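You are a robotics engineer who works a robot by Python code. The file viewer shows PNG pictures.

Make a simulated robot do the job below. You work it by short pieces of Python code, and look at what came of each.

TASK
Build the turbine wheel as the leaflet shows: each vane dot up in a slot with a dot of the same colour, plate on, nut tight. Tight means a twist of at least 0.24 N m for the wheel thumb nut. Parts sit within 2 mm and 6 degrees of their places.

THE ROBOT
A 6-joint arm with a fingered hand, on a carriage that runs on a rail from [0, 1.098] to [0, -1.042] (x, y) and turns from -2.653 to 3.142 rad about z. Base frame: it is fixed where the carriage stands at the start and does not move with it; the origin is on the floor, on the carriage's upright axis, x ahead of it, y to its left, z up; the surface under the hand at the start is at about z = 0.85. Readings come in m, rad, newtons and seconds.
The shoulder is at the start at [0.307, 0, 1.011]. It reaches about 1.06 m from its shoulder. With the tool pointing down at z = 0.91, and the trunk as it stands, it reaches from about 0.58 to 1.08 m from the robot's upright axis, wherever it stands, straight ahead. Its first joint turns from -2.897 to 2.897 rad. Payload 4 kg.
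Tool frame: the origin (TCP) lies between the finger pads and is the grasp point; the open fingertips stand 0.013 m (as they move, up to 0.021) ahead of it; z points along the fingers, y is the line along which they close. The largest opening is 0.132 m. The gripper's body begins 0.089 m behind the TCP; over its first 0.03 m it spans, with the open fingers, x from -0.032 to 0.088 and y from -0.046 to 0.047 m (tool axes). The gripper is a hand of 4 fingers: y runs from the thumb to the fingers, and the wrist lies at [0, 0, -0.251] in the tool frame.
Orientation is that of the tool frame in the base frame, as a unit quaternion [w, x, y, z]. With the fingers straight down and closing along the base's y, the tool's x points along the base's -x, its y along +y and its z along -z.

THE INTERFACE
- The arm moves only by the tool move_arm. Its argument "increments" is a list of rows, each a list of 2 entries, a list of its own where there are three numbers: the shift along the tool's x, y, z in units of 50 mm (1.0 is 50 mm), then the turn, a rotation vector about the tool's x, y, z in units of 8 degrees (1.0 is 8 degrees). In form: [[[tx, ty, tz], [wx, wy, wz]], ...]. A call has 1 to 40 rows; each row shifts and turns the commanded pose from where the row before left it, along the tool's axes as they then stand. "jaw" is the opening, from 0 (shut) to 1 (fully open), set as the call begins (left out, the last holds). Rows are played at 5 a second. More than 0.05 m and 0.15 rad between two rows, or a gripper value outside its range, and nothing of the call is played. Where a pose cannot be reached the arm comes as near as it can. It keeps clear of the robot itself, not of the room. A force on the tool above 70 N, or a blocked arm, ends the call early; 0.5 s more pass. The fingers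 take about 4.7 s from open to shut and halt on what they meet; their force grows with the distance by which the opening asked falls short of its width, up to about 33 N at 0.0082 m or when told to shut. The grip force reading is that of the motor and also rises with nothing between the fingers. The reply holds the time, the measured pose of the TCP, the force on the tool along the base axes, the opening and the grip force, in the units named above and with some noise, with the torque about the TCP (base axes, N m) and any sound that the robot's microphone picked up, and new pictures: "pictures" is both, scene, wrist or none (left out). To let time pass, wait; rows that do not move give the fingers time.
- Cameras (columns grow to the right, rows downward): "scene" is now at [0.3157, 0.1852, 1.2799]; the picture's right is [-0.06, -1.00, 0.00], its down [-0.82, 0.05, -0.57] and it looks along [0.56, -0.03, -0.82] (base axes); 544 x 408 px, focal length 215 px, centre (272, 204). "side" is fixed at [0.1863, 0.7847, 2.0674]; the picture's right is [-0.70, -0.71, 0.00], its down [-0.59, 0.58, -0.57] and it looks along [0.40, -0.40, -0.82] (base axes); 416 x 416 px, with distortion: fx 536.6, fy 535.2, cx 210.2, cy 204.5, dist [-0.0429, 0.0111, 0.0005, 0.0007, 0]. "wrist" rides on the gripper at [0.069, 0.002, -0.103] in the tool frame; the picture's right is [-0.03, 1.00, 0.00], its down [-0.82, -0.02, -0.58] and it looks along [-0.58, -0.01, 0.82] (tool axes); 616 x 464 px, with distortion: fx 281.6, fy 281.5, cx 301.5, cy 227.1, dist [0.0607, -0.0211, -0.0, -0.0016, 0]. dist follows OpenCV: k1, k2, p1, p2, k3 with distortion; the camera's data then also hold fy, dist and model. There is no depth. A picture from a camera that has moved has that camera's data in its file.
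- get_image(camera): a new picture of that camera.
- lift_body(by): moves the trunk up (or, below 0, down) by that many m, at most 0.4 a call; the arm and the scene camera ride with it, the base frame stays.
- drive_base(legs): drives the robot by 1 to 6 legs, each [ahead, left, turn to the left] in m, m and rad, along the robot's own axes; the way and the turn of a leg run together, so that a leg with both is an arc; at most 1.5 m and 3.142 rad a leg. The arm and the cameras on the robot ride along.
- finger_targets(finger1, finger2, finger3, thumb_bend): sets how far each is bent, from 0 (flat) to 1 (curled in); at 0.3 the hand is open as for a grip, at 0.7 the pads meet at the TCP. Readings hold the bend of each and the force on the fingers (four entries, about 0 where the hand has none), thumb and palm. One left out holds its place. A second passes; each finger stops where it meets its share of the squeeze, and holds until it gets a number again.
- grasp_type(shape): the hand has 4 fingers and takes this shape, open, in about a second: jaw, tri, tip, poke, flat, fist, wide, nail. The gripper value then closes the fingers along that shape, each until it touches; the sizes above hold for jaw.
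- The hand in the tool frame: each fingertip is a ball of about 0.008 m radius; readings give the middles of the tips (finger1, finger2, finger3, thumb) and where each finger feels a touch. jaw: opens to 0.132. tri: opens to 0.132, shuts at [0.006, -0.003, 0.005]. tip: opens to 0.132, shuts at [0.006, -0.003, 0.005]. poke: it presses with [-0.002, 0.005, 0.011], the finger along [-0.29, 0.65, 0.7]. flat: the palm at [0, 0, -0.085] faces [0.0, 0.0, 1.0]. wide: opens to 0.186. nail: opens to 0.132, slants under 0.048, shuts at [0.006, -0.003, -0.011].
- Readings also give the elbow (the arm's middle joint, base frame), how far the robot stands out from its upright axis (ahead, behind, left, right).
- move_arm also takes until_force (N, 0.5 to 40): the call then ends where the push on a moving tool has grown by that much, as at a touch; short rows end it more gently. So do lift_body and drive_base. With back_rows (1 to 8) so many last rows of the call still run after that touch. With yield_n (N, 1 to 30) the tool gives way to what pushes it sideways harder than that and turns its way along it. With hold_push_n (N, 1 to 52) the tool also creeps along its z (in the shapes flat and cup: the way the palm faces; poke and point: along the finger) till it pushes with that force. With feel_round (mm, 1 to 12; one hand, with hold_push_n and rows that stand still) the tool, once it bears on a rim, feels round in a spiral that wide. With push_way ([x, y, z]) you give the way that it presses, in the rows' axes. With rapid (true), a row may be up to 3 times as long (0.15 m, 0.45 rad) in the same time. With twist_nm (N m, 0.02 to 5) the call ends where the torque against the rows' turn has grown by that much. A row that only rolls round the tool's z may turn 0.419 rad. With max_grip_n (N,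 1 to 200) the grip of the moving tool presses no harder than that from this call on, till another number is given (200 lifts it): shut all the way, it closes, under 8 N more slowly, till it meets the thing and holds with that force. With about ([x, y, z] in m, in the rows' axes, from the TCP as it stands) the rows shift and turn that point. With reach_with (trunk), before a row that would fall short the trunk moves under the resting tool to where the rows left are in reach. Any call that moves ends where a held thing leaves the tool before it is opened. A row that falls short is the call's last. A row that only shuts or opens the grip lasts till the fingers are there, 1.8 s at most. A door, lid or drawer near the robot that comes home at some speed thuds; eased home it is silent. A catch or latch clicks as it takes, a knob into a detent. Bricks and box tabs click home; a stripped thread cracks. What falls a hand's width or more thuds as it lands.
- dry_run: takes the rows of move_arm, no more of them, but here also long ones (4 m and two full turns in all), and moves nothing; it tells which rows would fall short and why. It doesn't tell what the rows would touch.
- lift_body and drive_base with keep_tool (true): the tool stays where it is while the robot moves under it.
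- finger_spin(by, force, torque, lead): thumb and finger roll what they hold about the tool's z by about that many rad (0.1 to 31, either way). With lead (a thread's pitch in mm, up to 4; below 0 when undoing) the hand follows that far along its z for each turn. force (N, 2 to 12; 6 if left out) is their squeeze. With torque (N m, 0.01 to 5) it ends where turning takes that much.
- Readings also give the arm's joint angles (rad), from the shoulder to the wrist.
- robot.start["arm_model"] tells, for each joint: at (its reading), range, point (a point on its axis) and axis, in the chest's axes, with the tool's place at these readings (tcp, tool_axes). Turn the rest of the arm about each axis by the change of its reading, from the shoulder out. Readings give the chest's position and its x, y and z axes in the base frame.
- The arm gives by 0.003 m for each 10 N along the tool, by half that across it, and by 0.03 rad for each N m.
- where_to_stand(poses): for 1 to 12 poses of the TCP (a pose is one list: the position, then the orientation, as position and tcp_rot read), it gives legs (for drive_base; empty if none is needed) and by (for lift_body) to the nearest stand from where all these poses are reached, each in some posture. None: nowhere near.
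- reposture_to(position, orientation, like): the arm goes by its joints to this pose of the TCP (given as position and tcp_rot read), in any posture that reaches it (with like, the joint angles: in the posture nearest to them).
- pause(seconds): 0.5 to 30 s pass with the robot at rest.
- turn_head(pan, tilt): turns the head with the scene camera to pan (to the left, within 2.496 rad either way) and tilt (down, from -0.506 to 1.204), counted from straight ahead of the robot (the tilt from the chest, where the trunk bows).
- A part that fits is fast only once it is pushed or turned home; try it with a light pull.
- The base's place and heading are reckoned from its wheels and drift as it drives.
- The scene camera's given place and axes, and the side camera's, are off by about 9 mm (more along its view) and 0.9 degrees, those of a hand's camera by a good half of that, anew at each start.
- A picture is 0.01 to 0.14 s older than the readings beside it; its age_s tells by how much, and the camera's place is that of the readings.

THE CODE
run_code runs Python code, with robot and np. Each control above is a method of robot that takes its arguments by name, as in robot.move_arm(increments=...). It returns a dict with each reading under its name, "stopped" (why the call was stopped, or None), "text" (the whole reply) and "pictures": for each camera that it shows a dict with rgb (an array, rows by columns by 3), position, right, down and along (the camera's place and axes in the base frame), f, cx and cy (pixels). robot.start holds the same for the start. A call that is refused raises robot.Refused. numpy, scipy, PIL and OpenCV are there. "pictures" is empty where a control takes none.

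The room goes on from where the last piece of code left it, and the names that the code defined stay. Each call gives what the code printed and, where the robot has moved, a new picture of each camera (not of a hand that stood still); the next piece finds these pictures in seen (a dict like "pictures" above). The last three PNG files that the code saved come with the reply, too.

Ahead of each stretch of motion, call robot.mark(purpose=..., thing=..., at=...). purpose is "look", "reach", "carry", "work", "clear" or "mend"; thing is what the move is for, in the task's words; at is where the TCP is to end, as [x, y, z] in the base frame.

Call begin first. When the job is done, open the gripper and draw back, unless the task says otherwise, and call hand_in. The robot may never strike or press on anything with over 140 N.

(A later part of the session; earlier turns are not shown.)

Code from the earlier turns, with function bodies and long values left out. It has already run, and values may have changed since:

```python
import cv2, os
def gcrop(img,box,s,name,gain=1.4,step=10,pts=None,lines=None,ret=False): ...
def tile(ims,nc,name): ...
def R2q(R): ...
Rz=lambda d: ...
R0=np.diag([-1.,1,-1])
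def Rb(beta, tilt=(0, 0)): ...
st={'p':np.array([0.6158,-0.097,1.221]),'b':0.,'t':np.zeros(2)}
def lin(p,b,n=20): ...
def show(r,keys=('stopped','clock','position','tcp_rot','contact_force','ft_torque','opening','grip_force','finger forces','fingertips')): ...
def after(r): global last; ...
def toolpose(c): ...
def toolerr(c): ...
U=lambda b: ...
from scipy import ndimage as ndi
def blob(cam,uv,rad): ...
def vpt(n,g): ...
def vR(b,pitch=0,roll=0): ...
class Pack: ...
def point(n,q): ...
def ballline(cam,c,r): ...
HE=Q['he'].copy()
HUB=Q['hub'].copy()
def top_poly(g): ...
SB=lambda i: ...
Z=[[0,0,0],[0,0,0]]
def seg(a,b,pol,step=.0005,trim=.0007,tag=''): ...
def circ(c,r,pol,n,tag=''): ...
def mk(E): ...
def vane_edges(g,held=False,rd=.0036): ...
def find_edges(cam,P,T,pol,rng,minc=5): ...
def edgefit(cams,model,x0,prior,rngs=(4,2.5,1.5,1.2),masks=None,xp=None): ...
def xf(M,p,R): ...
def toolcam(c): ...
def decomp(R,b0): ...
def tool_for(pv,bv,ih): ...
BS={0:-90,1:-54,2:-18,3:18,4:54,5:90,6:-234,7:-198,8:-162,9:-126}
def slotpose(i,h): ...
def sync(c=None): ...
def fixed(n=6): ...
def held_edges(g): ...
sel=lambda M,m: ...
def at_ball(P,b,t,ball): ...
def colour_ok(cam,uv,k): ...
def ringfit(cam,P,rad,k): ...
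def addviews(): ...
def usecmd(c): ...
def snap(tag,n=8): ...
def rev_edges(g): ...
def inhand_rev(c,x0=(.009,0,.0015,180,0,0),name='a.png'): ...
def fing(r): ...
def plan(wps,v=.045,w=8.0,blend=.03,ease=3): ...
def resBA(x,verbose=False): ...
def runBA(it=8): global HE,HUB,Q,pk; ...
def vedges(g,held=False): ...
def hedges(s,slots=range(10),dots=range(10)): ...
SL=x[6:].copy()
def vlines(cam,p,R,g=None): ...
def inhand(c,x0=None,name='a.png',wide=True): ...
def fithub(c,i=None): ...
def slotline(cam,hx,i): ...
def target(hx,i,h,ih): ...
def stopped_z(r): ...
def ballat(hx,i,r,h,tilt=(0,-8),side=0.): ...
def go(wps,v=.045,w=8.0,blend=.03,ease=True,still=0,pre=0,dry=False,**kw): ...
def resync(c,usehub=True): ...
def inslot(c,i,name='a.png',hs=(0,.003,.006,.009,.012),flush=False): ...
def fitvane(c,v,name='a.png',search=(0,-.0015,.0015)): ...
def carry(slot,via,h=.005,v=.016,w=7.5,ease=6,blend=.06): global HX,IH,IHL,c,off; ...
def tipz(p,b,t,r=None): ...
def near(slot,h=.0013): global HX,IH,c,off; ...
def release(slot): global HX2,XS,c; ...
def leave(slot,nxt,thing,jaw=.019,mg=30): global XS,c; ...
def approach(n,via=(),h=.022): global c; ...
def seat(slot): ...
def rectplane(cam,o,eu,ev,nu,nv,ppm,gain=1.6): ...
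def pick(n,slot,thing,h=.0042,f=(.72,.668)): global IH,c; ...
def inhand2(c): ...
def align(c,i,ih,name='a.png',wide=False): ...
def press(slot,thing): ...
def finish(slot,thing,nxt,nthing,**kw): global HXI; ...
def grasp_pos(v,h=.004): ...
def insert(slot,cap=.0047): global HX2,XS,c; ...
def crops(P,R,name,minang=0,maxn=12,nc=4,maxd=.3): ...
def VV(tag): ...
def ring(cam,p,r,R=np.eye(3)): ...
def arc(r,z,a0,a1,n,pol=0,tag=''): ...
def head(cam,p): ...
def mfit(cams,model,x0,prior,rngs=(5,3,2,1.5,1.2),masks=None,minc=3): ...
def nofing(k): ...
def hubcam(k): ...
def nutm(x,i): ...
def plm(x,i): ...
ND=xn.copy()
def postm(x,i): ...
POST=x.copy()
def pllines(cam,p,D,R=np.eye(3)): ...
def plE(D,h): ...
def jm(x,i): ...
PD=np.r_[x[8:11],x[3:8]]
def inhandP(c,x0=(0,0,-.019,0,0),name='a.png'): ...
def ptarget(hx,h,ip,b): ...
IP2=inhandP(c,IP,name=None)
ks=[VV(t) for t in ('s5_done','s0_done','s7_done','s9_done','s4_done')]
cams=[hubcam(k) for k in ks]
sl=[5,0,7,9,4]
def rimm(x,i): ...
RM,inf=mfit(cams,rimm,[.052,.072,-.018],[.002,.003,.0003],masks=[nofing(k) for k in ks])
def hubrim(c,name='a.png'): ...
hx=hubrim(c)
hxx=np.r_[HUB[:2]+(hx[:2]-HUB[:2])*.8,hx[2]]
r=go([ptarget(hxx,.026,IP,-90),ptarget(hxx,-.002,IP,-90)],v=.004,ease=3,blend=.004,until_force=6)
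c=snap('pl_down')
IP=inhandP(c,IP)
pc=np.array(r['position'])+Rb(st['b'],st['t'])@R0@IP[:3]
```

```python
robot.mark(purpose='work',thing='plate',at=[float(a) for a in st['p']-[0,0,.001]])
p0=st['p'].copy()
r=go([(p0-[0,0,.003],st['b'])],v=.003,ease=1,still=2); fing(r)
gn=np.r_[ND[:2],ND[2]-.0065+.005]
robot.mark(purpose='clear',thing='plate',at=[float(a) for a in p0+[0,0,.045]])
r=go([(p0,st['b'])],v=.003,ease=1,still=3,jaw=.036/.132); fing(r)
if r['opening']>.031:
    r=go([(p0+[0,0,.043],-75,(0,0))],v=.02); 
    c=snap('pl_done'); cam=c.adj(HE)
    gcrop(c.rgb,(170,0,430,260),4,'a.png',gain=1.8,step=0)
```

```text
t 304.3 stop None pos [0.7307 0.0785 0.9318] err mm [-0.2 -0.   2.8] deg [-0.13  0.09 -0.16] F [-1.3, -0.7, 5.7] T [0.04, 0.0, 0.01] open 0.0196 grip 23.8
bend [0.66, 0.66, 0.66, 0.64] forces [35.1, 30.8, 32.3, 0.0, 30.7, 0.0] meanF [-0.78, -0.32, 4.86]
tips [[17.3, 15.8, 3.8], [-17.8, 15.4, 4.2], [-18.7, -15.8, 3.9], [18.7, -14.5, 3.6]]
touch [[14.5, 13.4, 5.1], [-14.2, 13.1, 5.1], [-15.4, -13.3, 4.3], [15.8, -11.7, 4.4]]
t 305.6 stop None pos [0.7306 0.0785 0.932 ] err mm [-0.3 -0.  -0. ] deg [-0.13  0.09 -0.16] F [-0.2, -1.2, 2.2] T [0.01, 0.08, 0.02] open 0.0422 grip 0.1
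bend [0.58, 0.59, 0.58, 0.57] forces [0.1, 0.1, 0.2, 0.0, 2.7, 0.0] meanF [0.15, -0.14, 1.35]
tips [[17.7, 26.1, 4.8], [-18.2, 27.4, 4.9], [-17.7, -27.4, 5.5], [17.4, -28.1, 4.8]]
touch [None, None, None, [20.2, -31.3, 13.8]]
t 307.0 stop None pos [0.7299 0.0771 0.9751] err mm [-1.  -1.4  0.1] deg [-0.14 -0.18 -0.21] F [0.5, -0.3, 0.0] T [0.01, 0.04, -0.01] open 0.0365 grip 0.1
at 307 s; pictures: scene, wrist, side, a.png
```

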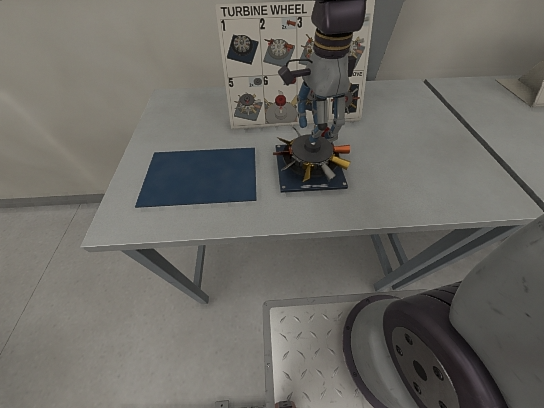

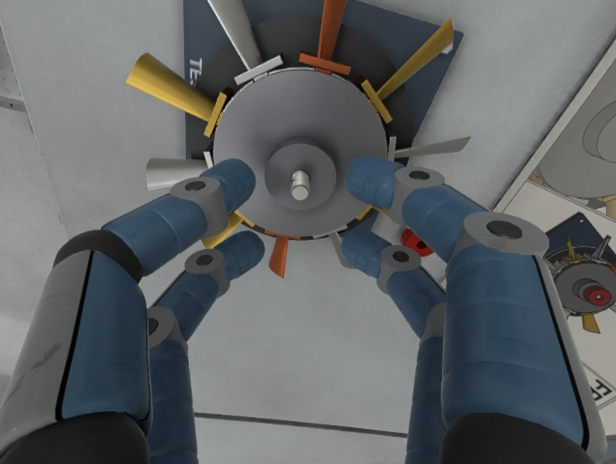

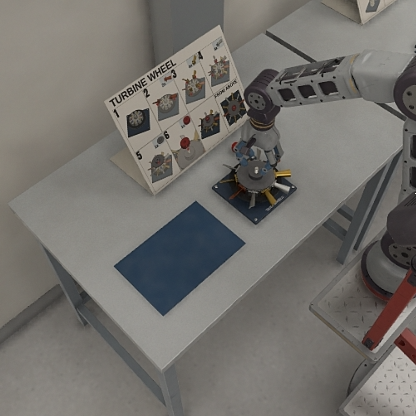

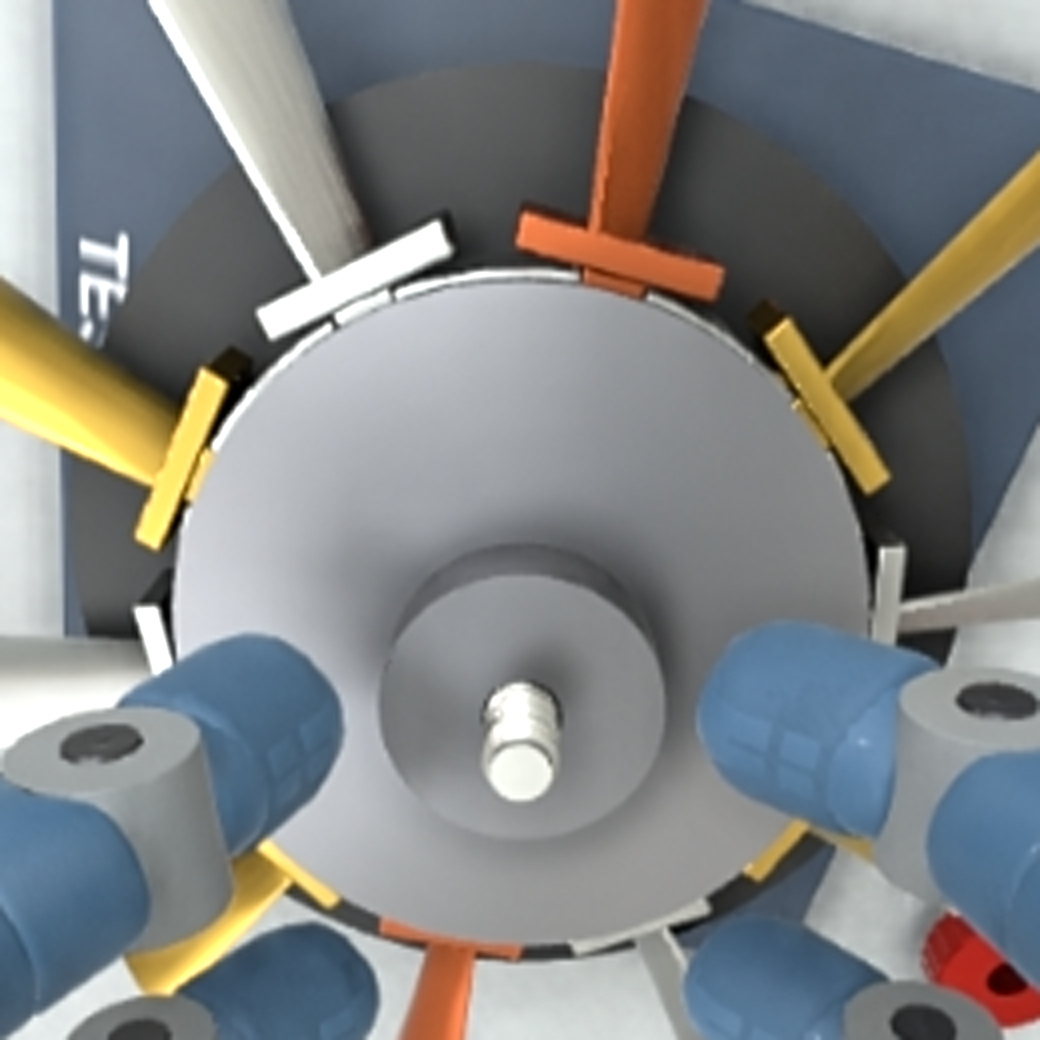

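```python
def fitwheel(c,name=None,mask=None):
    cam=c.adj(HE); h=head(cam,HUB[:3]); E=[];EB=[]
    for a in range(0,360,36):
        d=abs((a-h+180)%360-180)
        if d<45: EB+=arc(RM[0],0,a-5,a+5,14,0,'rim')
        if d<80: EB+=arc(RM[1],RM[2],a-8,a+8,22,0,'back')
    E=arc(PD[5],PD[6],0,360,90,0,'btop')+arc(POST[2],POST[3],0,360,24,0,'post')
    M=mk(E+EB); m=nofing(c) if mask is None else mask
    im=np.asarray(c.rgb,np.float32); m=m|(np.arange(464)[:,None]<140)
    x,inf=mfit([cam],lambda x,i:xf(M,x,np.eye(3)),HUB[:3],[.002,.002,.0015],rngs=(4,2.5,1.5,1.2),masks=[m]); print('wheel off',((x-HUB[:3])*1e3).round(2),inf)
    if name: gcrop(c.rgb,(170,0,430,260),4,name,gain=1.8,step=0,lines=[ring(cam,x+[0,0,z],r) for r,z in ((RM[0],0),(RM[1],RM[2]),(PD[3],PD[4]),(PD[5],PD[6]),(POST[2],POST[3]))])
    return x
hx=fitwheel(c,'a.png')
k=VV('pl_down'); cam=k.adj(HE); o=st['p']*0+HUB[:3]
u=cam.proj(o+[0,0,POST[3]])[0]; print(u)
ims=[gcrop(k.rgb,(280,200,320,260),12,None,gain=1.1,step=0,ret=True)]
ims.append(gcrop(k.rgb,(280,200,320,260),12,None,gain=1.1,step=0,ret=True,lines=[ring(cam,o+[0,0,z],.005)[4:33] for z in (.018,.021,.024,.027,.030)]+[ring(cam,o+[0,0,POST[3]],.004)]))
tile(ims,2,'b.png')
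def topview(cam,x0,x1,y0,y1,z,s=3500):
    X,Y=np.meshgrid(np.arange(x1,x0,-1/s),np.arange(y1,y0,-1/s),indexing='ij'); uv=cam.proj(np.c_[X.ravel(),Y.ravel(),np.full(X.size,z)]).astype(np.float32)
    im=np.clip(cv2.remap(np.asarray(cam.rgb,np.float32),uv[:,0].reshape(X.shape),uv[:,1].reshape(X.shape),cv2.INTER_CUBIC)*1.6,0,255).astype(np.uint8)
    for x in np.arange(x0,x1,.02):
        cv2.line(im,(0,int((x1-x)*s)),(im.shape[1],int((x1-x)*s)),(0,255,0),1); cv2.putText(im,'%.2f'%x,(2,int((x1-x)*s)-2),0,.4,(255,0,255),1)
    return im
tile([topview(VV(t).adj(HE),.80,.94,-.07,.09,.851) for t in ('s4_done','s2_done')],2,'c.png')
```

```text
wheel off [-0.35  0.7   0.56] {'n': 237, 'inl': 196, 'by': {'post': (0.35, 24), 'btop': (-0.01, 88), 'rim': (0.1, 42), 'back': (-0.09, 83)}}
[299.9275 246.2793]
at 307 s; pictures: a.png, b.png, c.png
```

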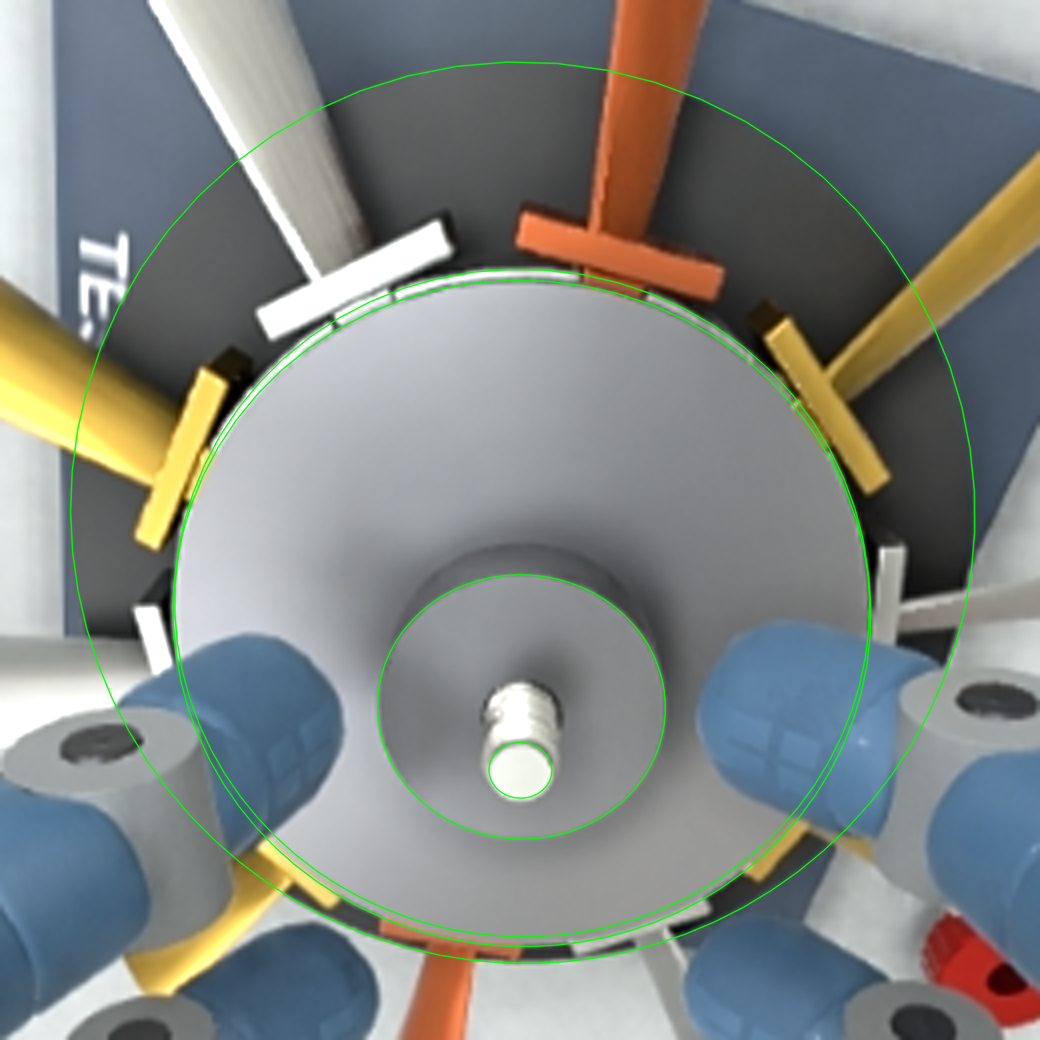

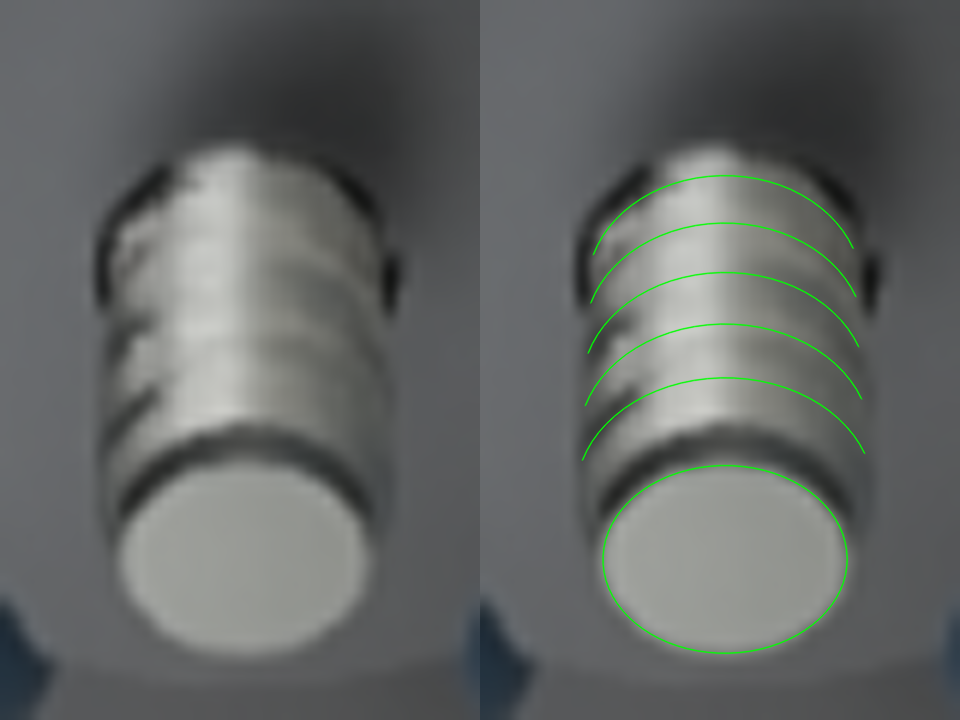

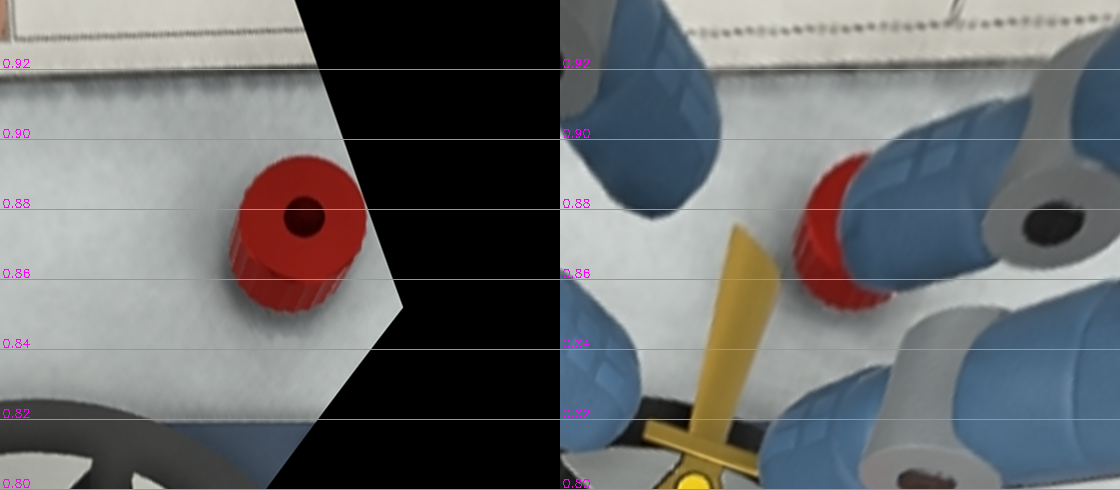

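```python
gn=np.r_[ND[:2],ND[2]-.006+.005]
robot.mark(purpose='reach',thing='wheel thumb nut',at=[float(a) for a in gn])
W_=[(np.array([0.861,0.010,0.97]),-25,(0,0)),(gn+[0,0,.024],-15)]
txt,nn=go(W_,v=.03,w=8.3,blend=.045,dry=True); print(txt,nn); assert txt.startswith('every')
r=go(W_,v=.03,w=8.3,blend=.045,still=1)
c=snap('nut_pre'); cams=[c.adj(HE)]
x,inf=mfit(cams,nutm,ND,[.004,.004,.001,.0003,.0003,.0005],rngs=(6,4,2.5,1.5,1.2),masks=[nofing(c)]); print(x,inf)
def nutlines(cam,p,R=np.eye(3)): return [ring(cam,p+R@[0,0,z],r,R) for r,z in ((ND[3],0),(ND[4],0),(ND[3],-ND[5]))]
gcrop(c.rgb,(220,120,380,280),5,'a.png',gain=1.7,step=0,lines=nutlines(cams[0],x[:3]))
```

```text
every row is in reach
fingertips at the last pose, as now bent (base frame): [[0.854, 0.037, 0.887], [0.889, 0.029, 0.887], [0.875, -0.022, 0.887], [0.84, -0.013, 0.887]] 11
t 309.6 stop None pos [0.8633 0.007  0.8906] err mm [-1.  -1.7 -1.3] deg [-0.14 -0.21 -0.17] F [0.1, 0.5, 0.0] T [0.0, 0.02, 0.05] open 0.0364 grip 0.0
[0.8638 0.0104 0.8693 0.0162 0.0054 0.0139] {'n': 110, 'inl': 95, 'by': {'hole': (0.0, 30), 'top': (-0.05, 40), 'bot': (0.1, 40)}}
at 310 s; pictures: scene, wrist, side, a.png
```

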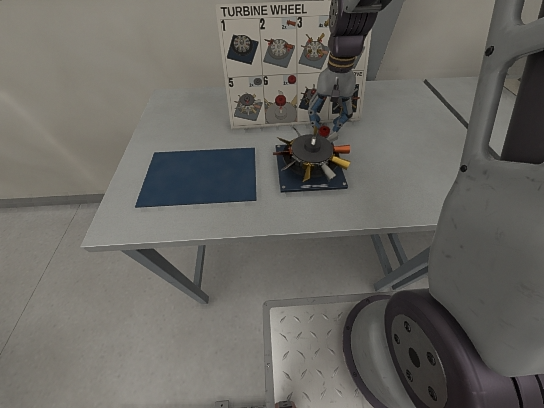

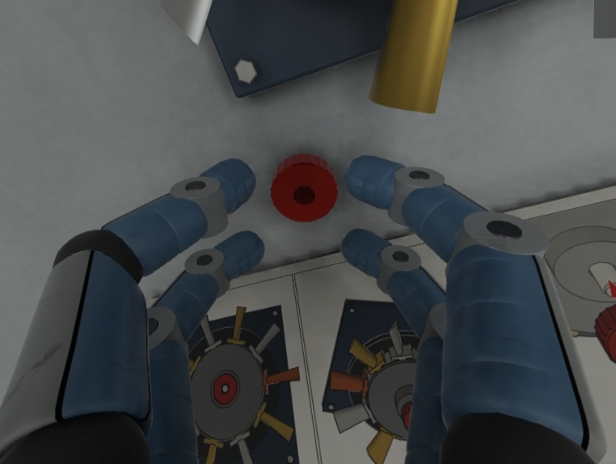

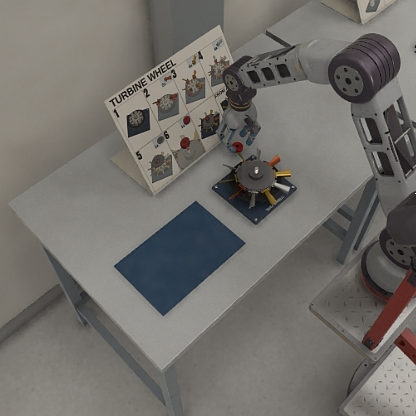

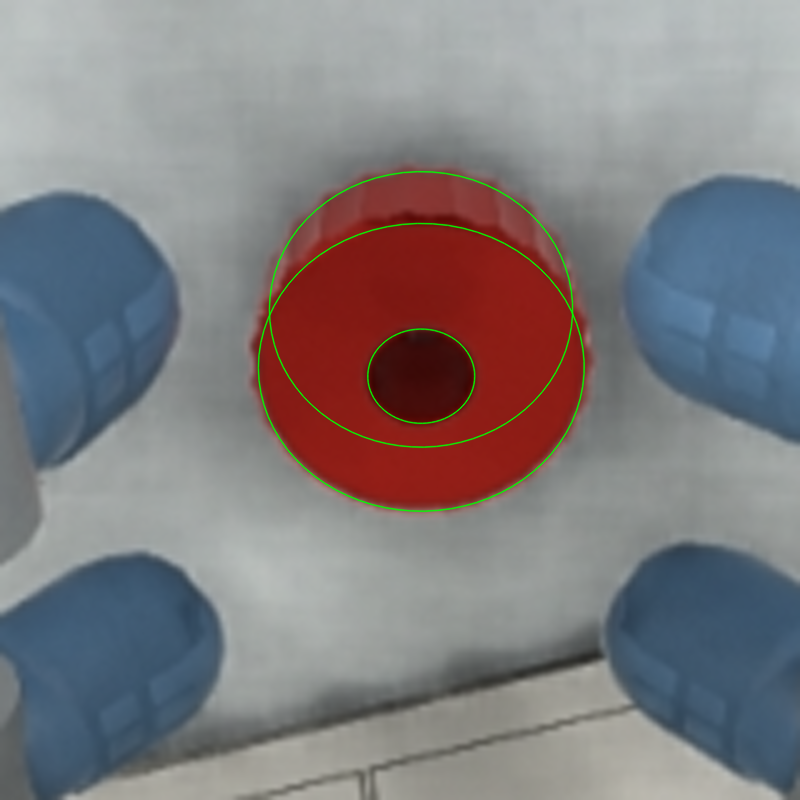

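```python
gn=np.r_[x[:2],x[2]-.0062+.005]
r=go([(gn,st['b'])],v=.015)
r=after(robot.move_arm(increments=[Z],jaw=0,max_grip_n=10)); fing(r)
c=snap('nut_grip')
def inhandN(c,x0=(0,0,.001,0,0),name='a.png'):
    k=toolcam(c); M=mk(arc(ND[4],0,0,360,30,0,'hole')+arc(ND[3],0,-80,80,50,0,'top')+arc(ND[3],-.0137,150,210,20,0,'bot'))
    x,inf=mfit([k],lambda x,i:xf(M,x[:3],vR(0,x[3],x[4])),x0,[.0008,.003,.002,3,2],rngs=(7,4,2.5,1.5,1.2),masks=[nofing(c)])
    print('nut in hand',(x[:3]*1e3).round(2),x[3:].round(2),inf)
    if name: gcrop(c.rgb,(220,130,380,290),5,name,gain=1.8,step=0,lines=nutlines(k,x[:3],vR(0,x[3],x[4])))
    return x
IN=inhandN(c)
```

```text
t 310.8 stop None pos [0.8638 0.0087 0.8689] err mm [-0.  -1.7  0.8] deg [-0.03 -0.23 -0.29] F [0.7, 0.3, 0.0] T [0.01, 0.05, -0.02] open 0.0364 grip 0.1
t 312.6 stop None pos [0.8638 0.0087 0.8688] err mm [-0.  -1.7  0.7] deg [-0.03 -0.23 -0.29] F [1.4, 0.1, -0.4] T [-0.03, -0.03, 0.0] open 0.0091 grip 10.3
bend [0.68, 0.68, 0.69, 0.68] forces [8.6, 9.7, 8.1, 0.1, 8.8, 0.1] meanF [-0.17, -0.08, 0.0]
tips [[18.4, 13.3, 4.4], [-18.0, 11.9, 4.0], [-17.5, -9.8, 4.0], [18.6, -10.2, 4.8]]
touch [[14.7, 10.3, 3.3], [-14.6, 10.1, 3.8], [-13.6, -7.2, 4.4], [15.1, -6.8, 4.8]]
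nut in hand [0.6  0.82 1.8 ] [0.28 0.86] {'n': 52, 'inl': 47, 'by': {'hole': (0.09, 30), 'top': (0.0, 15), 'bot': (-0.21, 7)}}
at 313 s; pictures: scene, wrist, side, a.png
```

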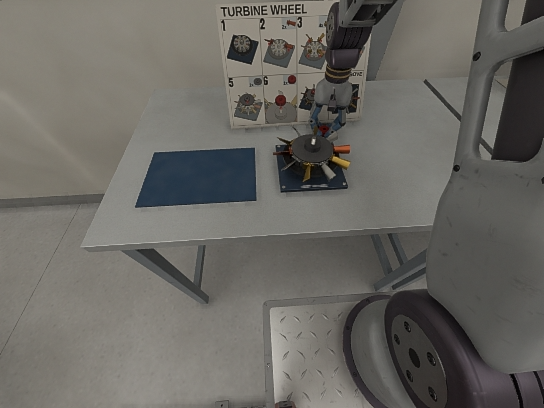

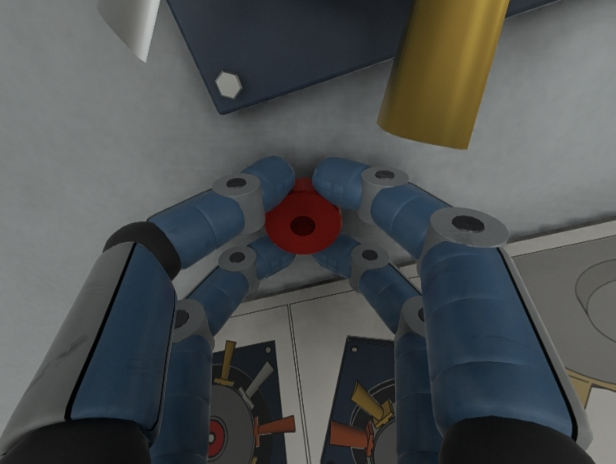

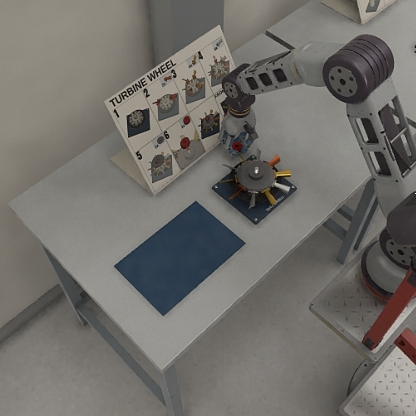

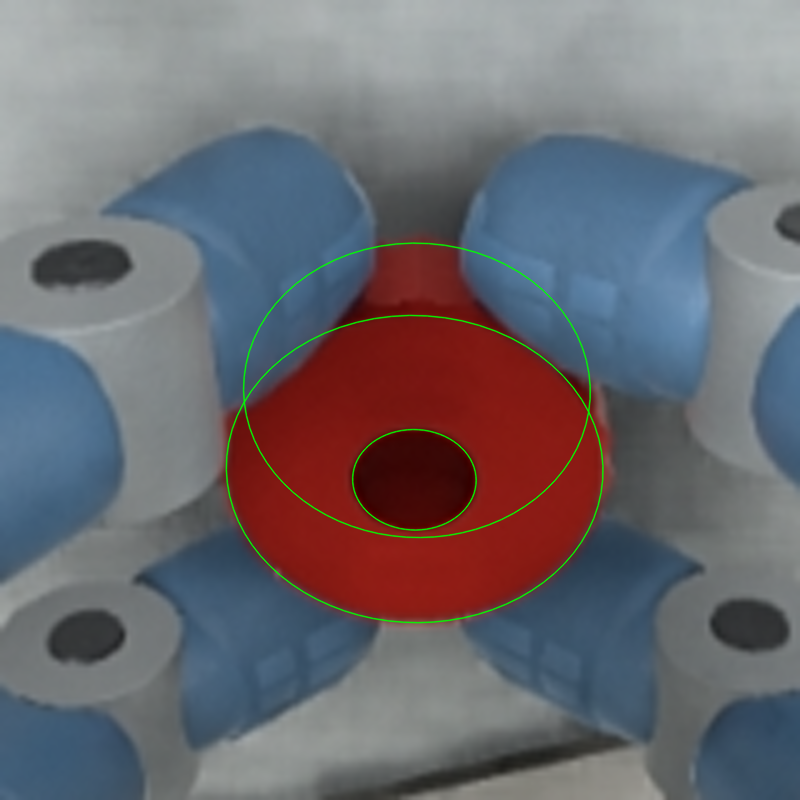

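```python
HN=.0183
def ntarget(hx,h,b): # h: nut bottom over hub top
    return (hx[:3]+[0,0,h+HN]-Rz(b)@IN[:3],b,(0,0))
IN[:3]=[.0003,.0009,.0022]
robot.mark(purpose='carry',thing='wheel thumb nut',at=[float(a) for a in ntarget(HUB,.030,86)[0]])
T=ntarget(HUB,POST[3]+.005,86)
W_=[(st['p']+[0,0,.035],-15),(st['p']+[-.004,.002,.118],5),(T[0]+[.004,-.002,.018],82),T]
txt,nn=go(W_,v=.022,ease=5,blend=.05,dry=True); print(txt.split('\n')[0],nn); assert txt.startswith('every')
print(plan(W_,.022,8,.05,5)[:,:4].round(3))
r=go(W_,v=.022,ease=5,blend=.05,still=2); fing(r); print(r["joints allow a turn about the tool's z of"])
c=snap('nut_hover'); IN2=inhandN(c,name='b.png')
def nored(k):
    im=np.asarray(k.rgb,np.float32); m=(im[...,0]>im[...,1]*2.2+5)&(np.arange(464)[:,None]>150)
    return ~ndi.binary_dilation(m,iterations=4)
hx=fitwheel(c,'a.png',mask=nofing(c)&nored(c))
```

```text
every row is in reach 20
[[  0.864   0.01    0.872 -15.   ]
 [  0.864   0.01    0.881 -15.   ]
 [  0.864   0.01    0.893 -14.633]
 [  0.863   0.011   0.91  -12.389]
 [  0.862   0.011   0.931  -8.251]
 [  0.861   0.012   0.951  -3.174]
 [  0.855   0.015   0.969   4.18 ]
 [  0.846   0.019   0.978  11.75 ]
 [  0.836   0.025   0.983  19.32 ]
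 [  0.824   0.03    0.986  26.89 ]
 [  0.812   0.036   0.986  34.46 ]
 [  0.8     0.043   0.986  42.03 ]
 [  0.788   0.049   0.986  49.6  ]
 [  0.776   0.055   0.986  57.17 ]
 [  0.763   0.061   0.986  64.74 ]
 [  0.751   0.067   0.985  72.311]
 [  0.742   0.072   0.983  78.367]
 [  0.735   0.076   0.98   82.909]
 [  0.732   0.077   0.972  85.102]
 [  0.731   0.077   0.968  86.   ]]
t 317.1 stop None pos [0.7322 0.0768 0.9675] err mm [ 0.7 -0.5 -0.9] deg [-0.24  0.09  0.03] F [-1.4, 1.1, -0.7] T [0.02, 0.03, 0.01] open 0.0096 grip 9.7
bend [0.67, 0.68, 0.69, 0.68] forces [8.9, 10.0, 8.1, 0.0, 9.1, 0.0] meanF [0.27, -0.15, -0.27]
tips [[18.4, 13.3, 4.4], [-18.0, 11.9, 4.0], [-17.5, -9.8, 4.0], [18.7, -9.0, 4.1]]
touch [[14.3, 10.4, 4.0], [-14.6, 9.5, 3.8], [-14.2, -7.1, 3.9], [14.5, -6.5, 4.6]]
[5.76, 0.0]
nut in hand [0.61 0.89 1.93] [0.4  0.48] {'n': 53, 'inl': 47, 'by': {'hole': (-0.01, 30), 'top': (0.02, 17), 'bot': (-0.19, 6)}}
wheel off [-0.57  1.26  0.34] {'n': 104, 'inl': 101, 'by': {'btop': (-0.27, 10), 'rim': (0.09, 28), 'back': (-0.04, 66)}}
at 317 s; pictures: scene, wrist, side, b.png, a.png
```

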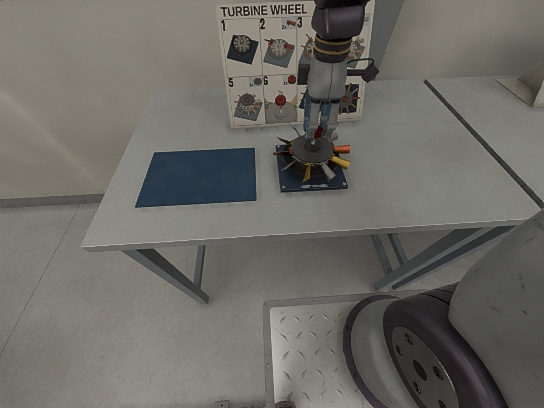

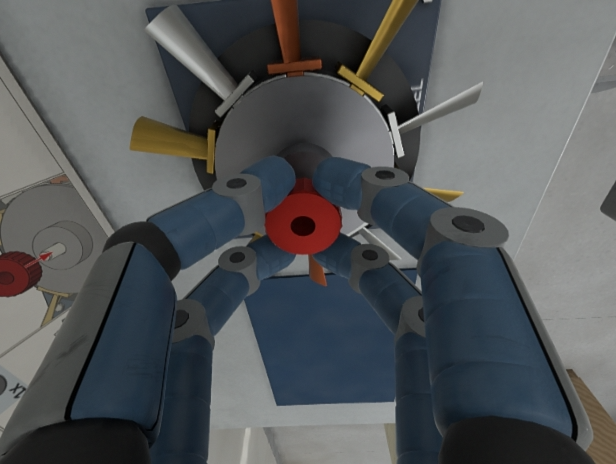

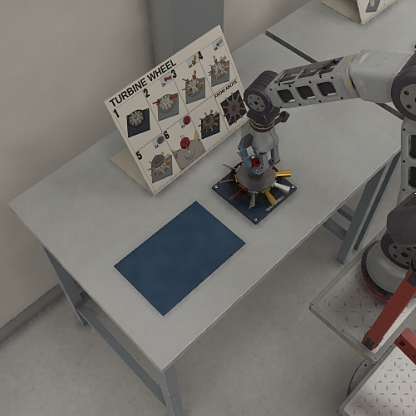

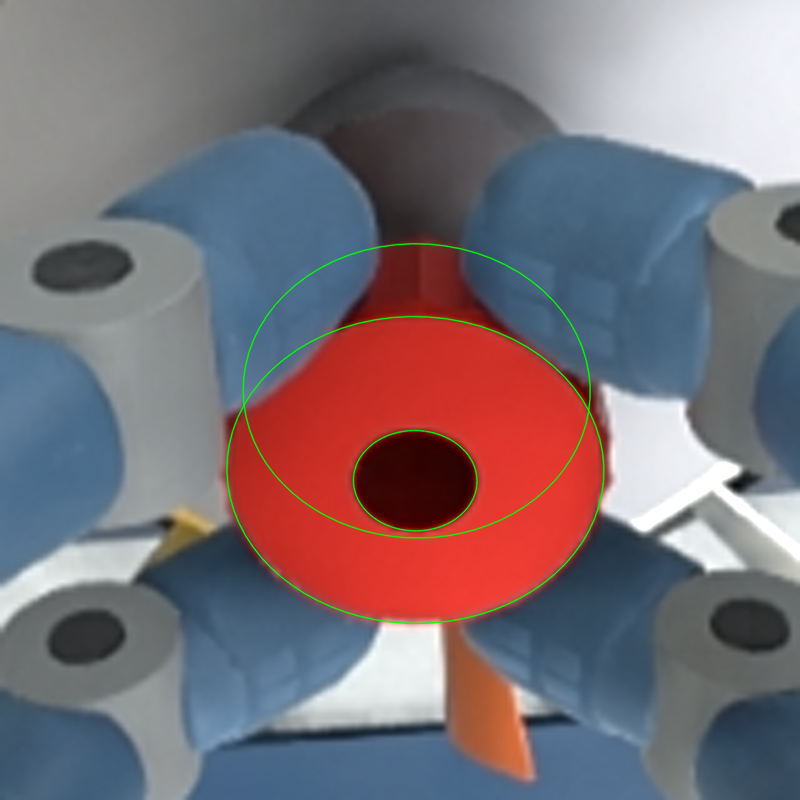

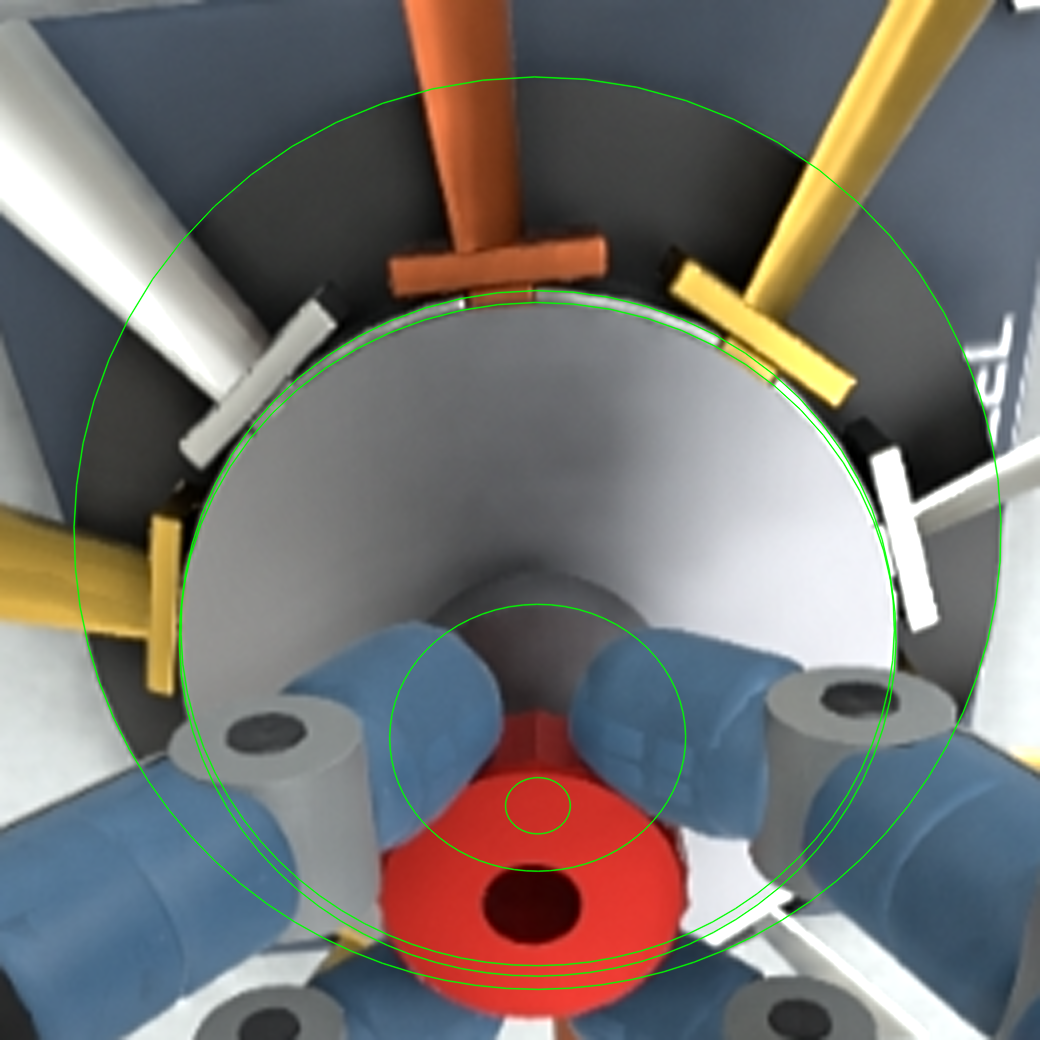

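```python
IN[:3]=[.0004,.0009,.0021]
HW=np.r_[HUB[:2]+(hx[:2]-HUB[:2])*.8,hx[2]]
r=go([ntarget(HW,POST[3]+.001,86),ntarget(HW,POST[3]-.012,86)],v=.002,ease=2,blend=.001,until_force=3); fing(r)
c=snap('nut_on'); IN2=inhandN(c,name='b.png'); hx=fitwheel(c,None,mask=nofing(c)&nored(c))
def nutstate(IN2,hx):
    p=st['p']+Rb(st['b'],st['t'])@R0@IN2[:3]-hx; print('nut top against hub mm',(p*1e3).round(2),'gap to boss',round((p[2]-HN-PD[6])*1e3,2),'over post by',round((POST[3]-p[2]+HN)*1e3,2)); return p
nutstate(IN2,hx)
```

```text
t 319.5 stop stopped in row 10: the force on the tool changed by as much as was asked; the commanded pose now lies on the row's line, as far along as the tool got pos [0.7313 0.0784 0.9532] err mm [0.3 0.2 0. ] deg [-0.16  0.01 -0.05] F [0.2, -0.1, -1.8] T [-0.03, -0.01, -0.01] open 0.0097 grip 9.9
bend [0.68, 0.68, 0.69, 0.68] forces [8.6, 10.3, 8.9, 0.0, 9.6, 0.0] meanF None
tips [[18.4, 13.3, 4.4], [-18.0, 11.9, 4.0], [-17.5, -9.8, 4.0], [18.7, -9.0, 4.1]]
touch [[14.3, 10.2, 4.0], [-14.2, 10.6, 3.8], [-13.5, -8.3, 4.0], [14.2, -7.2, 3.8]]
nut in hand [0.62 0.8  1.82] [0.43 0.63] {'n': 52, 'inl': 47, 'by': {'hole': (0.0, 30), 'top': (0.01, 16), 'bot': (-0.25, 6)}}
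wheel off [-0.48  0.65 -0.74] {'n': 105, 'inl': 95, 'by': {'btop': (-0.33, 10), 'rim': (0.19, 28), 'back': (-0.07, 67)}}
nut top against hub mm [ 0.13  0.57 41.86] gap to boss 5.71 over post by 9.8
at 320 s; pictures: scene, wrist, side, b.png
```

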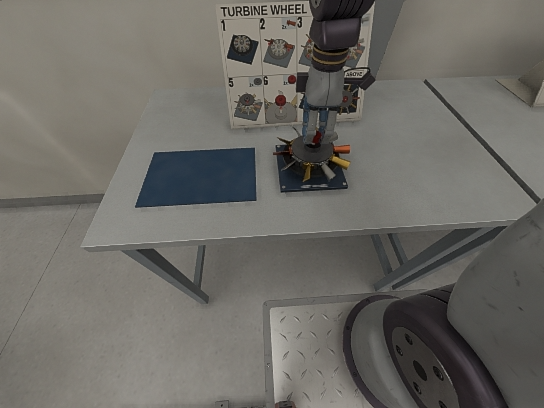

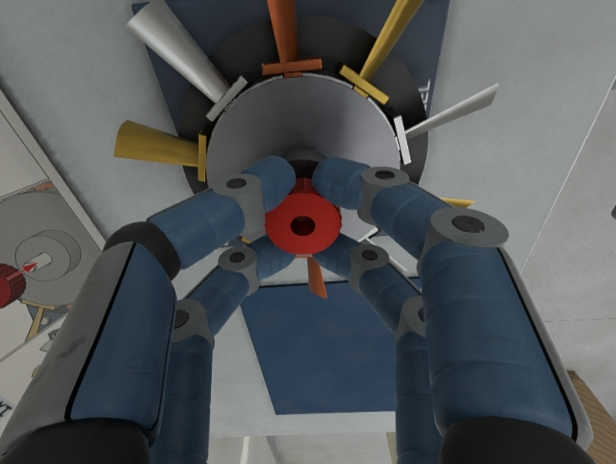

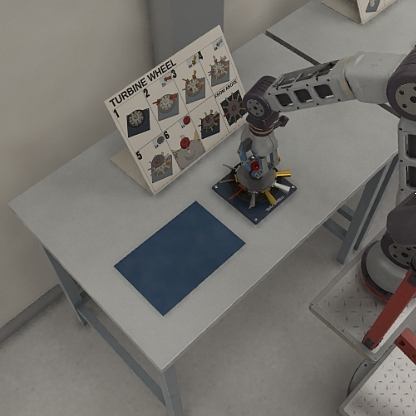

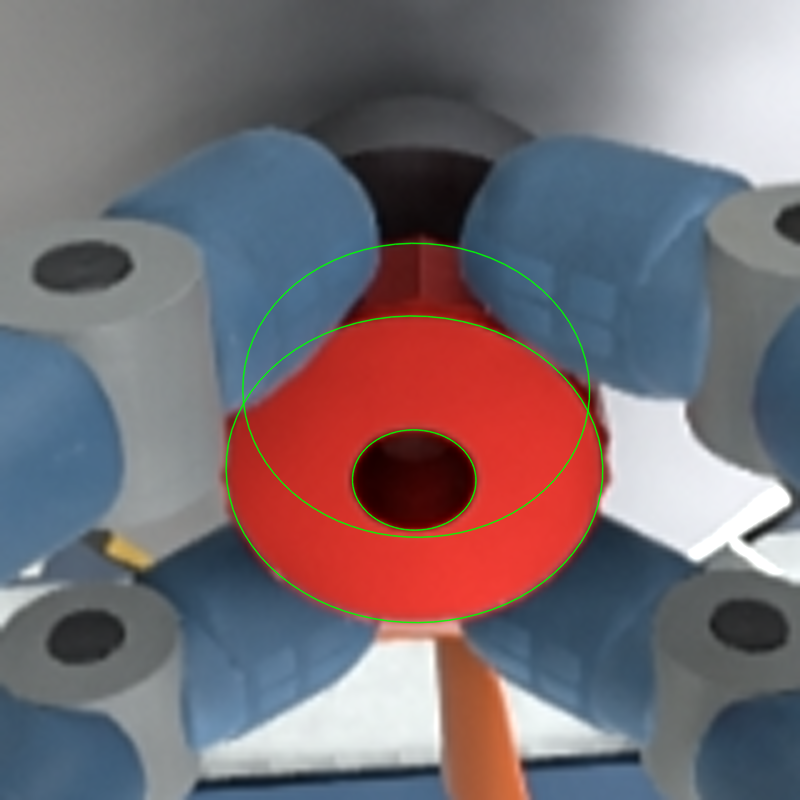

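```python
robot.mark(purpose='work',thing='wheel thumb nut',at=[float(a) for a in st['p']-[0,0,.0057]])
prof=[3,6,10]+[15]*19+[10,5]; print(sum(prof))
rows=[[[0,0,0],[0,0,a/8]] for a in prof]
try:
    r=robot.move_arm(increments=rows,hold_push_n=3,twist_nm=.22,about=[-.0004,.0008,0])
except robot.Refused as e:
    print('refused',e)
    r=robot.move_arm(increments=rows,hold_push_n=3,twist_nm=.22)
last=r; sync(); print(r['text']); print(st)
c=snap('nut_t1'); IN2=inhandN(c,name='b.png'); hx=fitwheel(c,None,mask=nofing(c)&nored(c)); nutstate(IN2,hx)
```

```text
319
clock: 324.7
position: [0.7315, 0.0784, 0.9532]
tcp_rot: [0.0, 0.894, -0.448, 0.0]
contact_force: [0.0, 0.2, 2.2]
ft_torque: [0.03, 0.02, 0.04]
opening: 0.0096
grip_force: 10.1
shape: tip
bend: [0.68, 0.68, 0.69, 0.68]
finger forces: [10.4, 10.2, 10.5, 0.1, 10.0, 0.0]
fingertips: [[0.0184, 0.0133, 0.0044], [-0.018, 0.0119, 0.004], [-0.0175, -0.0098, 0.004], [0.0187, -0.009, 0.0041]]
touch: [[0.0146, 0.01, 0.0042], [-0.0136, 0.0096, 0.0034], [-0.014, -0.0077, 0.0041], [0.0147, -0.0073, 0.0041]]
joint angles: [-0.183, 0.192, 0.0, 2.093, -0.002, 0.857, 2.683]
elbow: [0.423, 0.0226, 1.4196]
joints allow a turn about the tool's z of: [0.349, -5.585]
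trunk travel left (down, up): [-0.325, 0.303]
robot x, y, heading: [-0.0011, 0.0008, 0.0]
stands out: [0.794, 0.3, 1.328, 1.272]
chest position: [0.3062, 0.0015, 1.0112]
chest axes: [[1.0, 0.0, 0.0001], [0.0, 1.0, 0.0], [-0.0001, 0.0, 1.0]]
head pan, tilt: [-0.061, 0.97]
{'p': array([0.7315, 0.0784, 0.9532]), 'b': np.float64(-233.23259924900435), 't': array([0., 0.])}
nut in hand [0.68 0.88 2.35] [0.44 0.5 ] {'n': 58, 'inl': 52, 'by': {'hole': (-0.01, 30), 'top': (0.1, 23), 'bot': (-0.13, 5)}}
wheel off [0.23 0.26 0.95] {'n': 105, 'inl': 100, 'by': {'btop': (-0.3, 9), 'rim': (0.1, 28), 'back': (-0.05, 68)}}
nut top against hub mm [-0.44  0.46 40.7 ] gap to boss 4.54 over post by 10.96
at 325 s; pictures: scene, wrist, side, b.png
```

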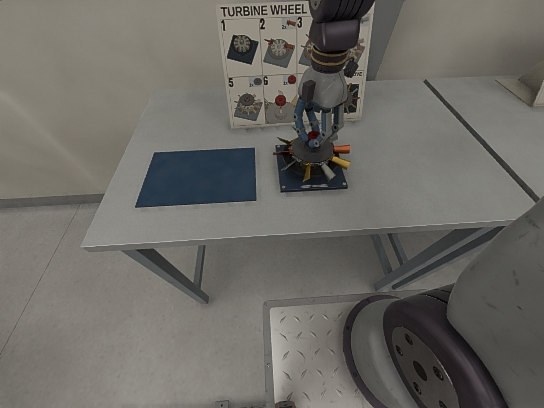

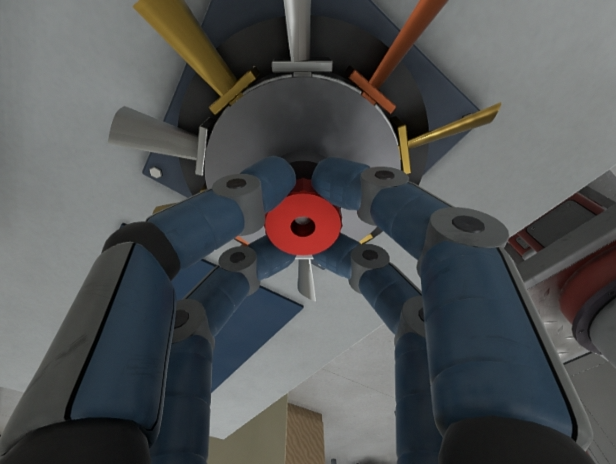

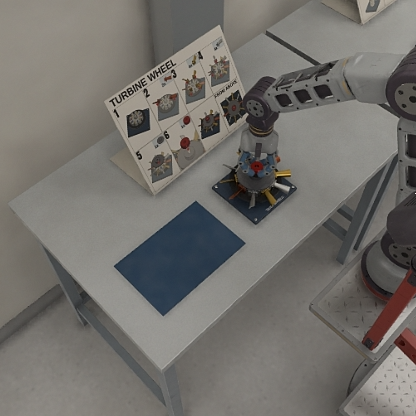

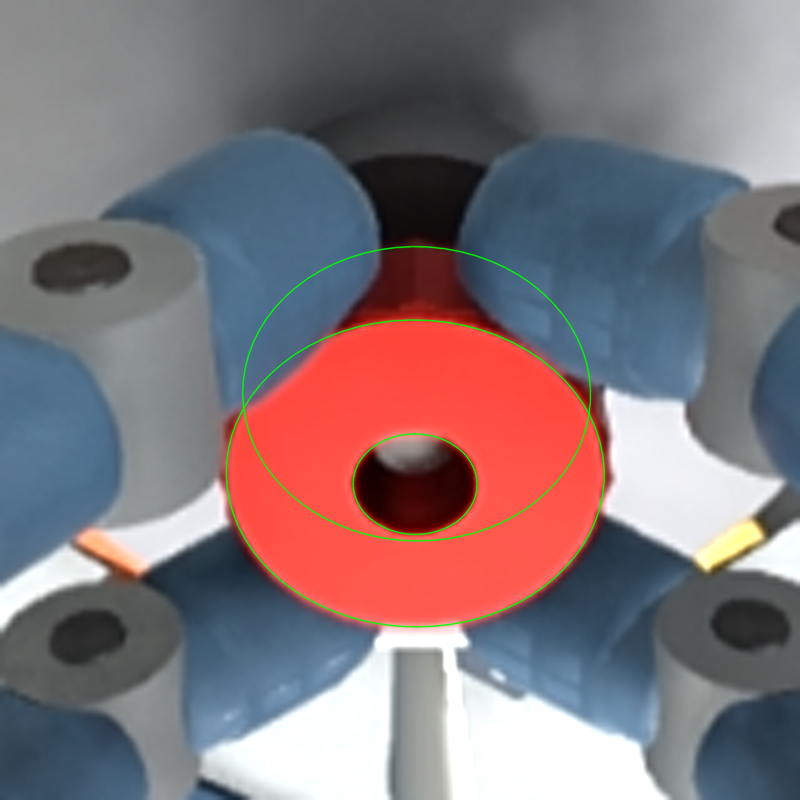

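```python
def rollrows(total,w,ease=3):
    n=1
    while True:
        pr=np.array([min(1,(i+1)/ease,(n-i)/ease) for i in range(n)])
        if pr.sum()*w>=abs(total): break
        n+=1
    return [[[0,0,0],[0,0,float(a)]] for a in pr/pr.sum()*total/8]
def brief(r):
    global last
    last=r; sync(); print({k:r.get(k) for k in ('clock','stopped','position','contact_force','ft_torque','opening','grip_force','finger forces',"joints allow a turn about the tool's z of")},round(st['b'],1))
    for l in r['text'].split('\n'):
        if 'sound' in l or 'heard' in l: print(l)
    return r
def rewind(deg,shift=(0,0,-.0008),mg=10):
    r=brief(robot.move_arm(increments=[Z,[[float(a)/.05 for a in shift],[0,0,0]],Z]+rollrows(-deg,23),jaw=.027/.132))
    if r['stopped']: return r
    k=snap('nut_free'); cams=[k.adj(HE)]; hx=fitwheel(k,None,mask=nofing(k)&nored(k)); h=head(cams[0],HUB[:3])
    M=mk(arc(ND[4],0,0,360,30,0,'hole')+arc(ND[3],0,h+130,h+230,40,0,'top'))
    x,inf=mfit(cams,lambda x,i:xf(M,x,np.eye(3)),hx+[0,0,.039],[.0002,.0002,.003],rngs=(7,4,2.5,1.5,1.2),masks=[nofing(k)]); print('free nut',((x-hx)*1e3).round(2),inf['n'],inf['inl'])
    return brief(robot.move_arm(increments=[Z],jaw=0,max_grip_n=mg))
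def look(tag):
    global c,IN2,hx
    c=snap(tag); IN2=inhandN(c,name='b.png'); hx=fitwheel(c,None,mask=nofing(c)&nored(c)); return nutstate(IN2,hx)
r=rewind(314,(-.0005,.0006,-.0008))
if not r['stopped']:
    r=brief(robot.move_arm(increments=rollrows(325,15),hold_push_n=3,twist_nm=.2)); look('nut_t2')
```

```text
{'clock': 329.6, 'stopped': None, 'position': [0.731, 0.0785, 0.9531], 'contact_force': [0.4, -0.3, 0.9], 'ft_torque': [-0.03, 0.01, -0.01], 'opening': 0.0277, 'grip_force': 0.0, 'finger forces': [0.1, 0.0, 0.1, 0.0, 0.1, 0.1], "joints allow a turn about the tool's z of": [5.76, -0.175]} 81.2
wheel off [0.34 0.18 1.34] {'n': 159, 'inl': 139, 'by': {'btop': (-0.3, 29), 'rim': (0.2, 42), 'back': (-0.09, 88)}}
free nut [ 0.04  0.5  40.46] 70 66
{'clock': 331.1, 'stopped': None, 'position': [0.7293, 0.078, 0.9498], 'contact_force': [-1.4, -0.7, -0.1], 'ft_torque': [-0.04, 0.04, -0.01], 'opening': 0.0116, 'grip_force': 7.0, 'finger forces': [7.8, 4.9, 6.0, 0.1, 5.2, 0.0], "joints allow a turn about the tool's z of": [5.76, -0.175]} 81.1
{'clock': 336.4, 'stopped': None, 'position': [0.73, 0.0789, 0.9501], 'contact_force': [-3.1, 0.7, 3.7], 'ft_torque': [-0.01, 0.01, 0.04], 'opening': 0.0119, 'grip_force': 9.2, 'finger forces': [11.5, 9.4, 9.7, 0.1, 7.7, 0.0], "joints allow a turn about the tool's z of": [0.0, -5.76]} -244.3
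nut in hand [ 0.16 -0.2   3.51] [-0.45  0.33] {'n': 62, 'inl': 57, 'by': {'hole': (0.01, 30), 'top': (0.07, 24), 'bot': (-0.1, 8)}}
wheel off [-0.17  0.87  0.48] {'n': 151, 'inl': 136, 'by': {'btop': (-0.39, 11), 'rim': (0.11, 42), 'back': (-0.04, 98)}}
nut top against hub mm [-0.33  0.56 39.23] gap to boss 3.07 over post by 12.43
at 336 s; pictures: scene, wrist, side, b.png
```

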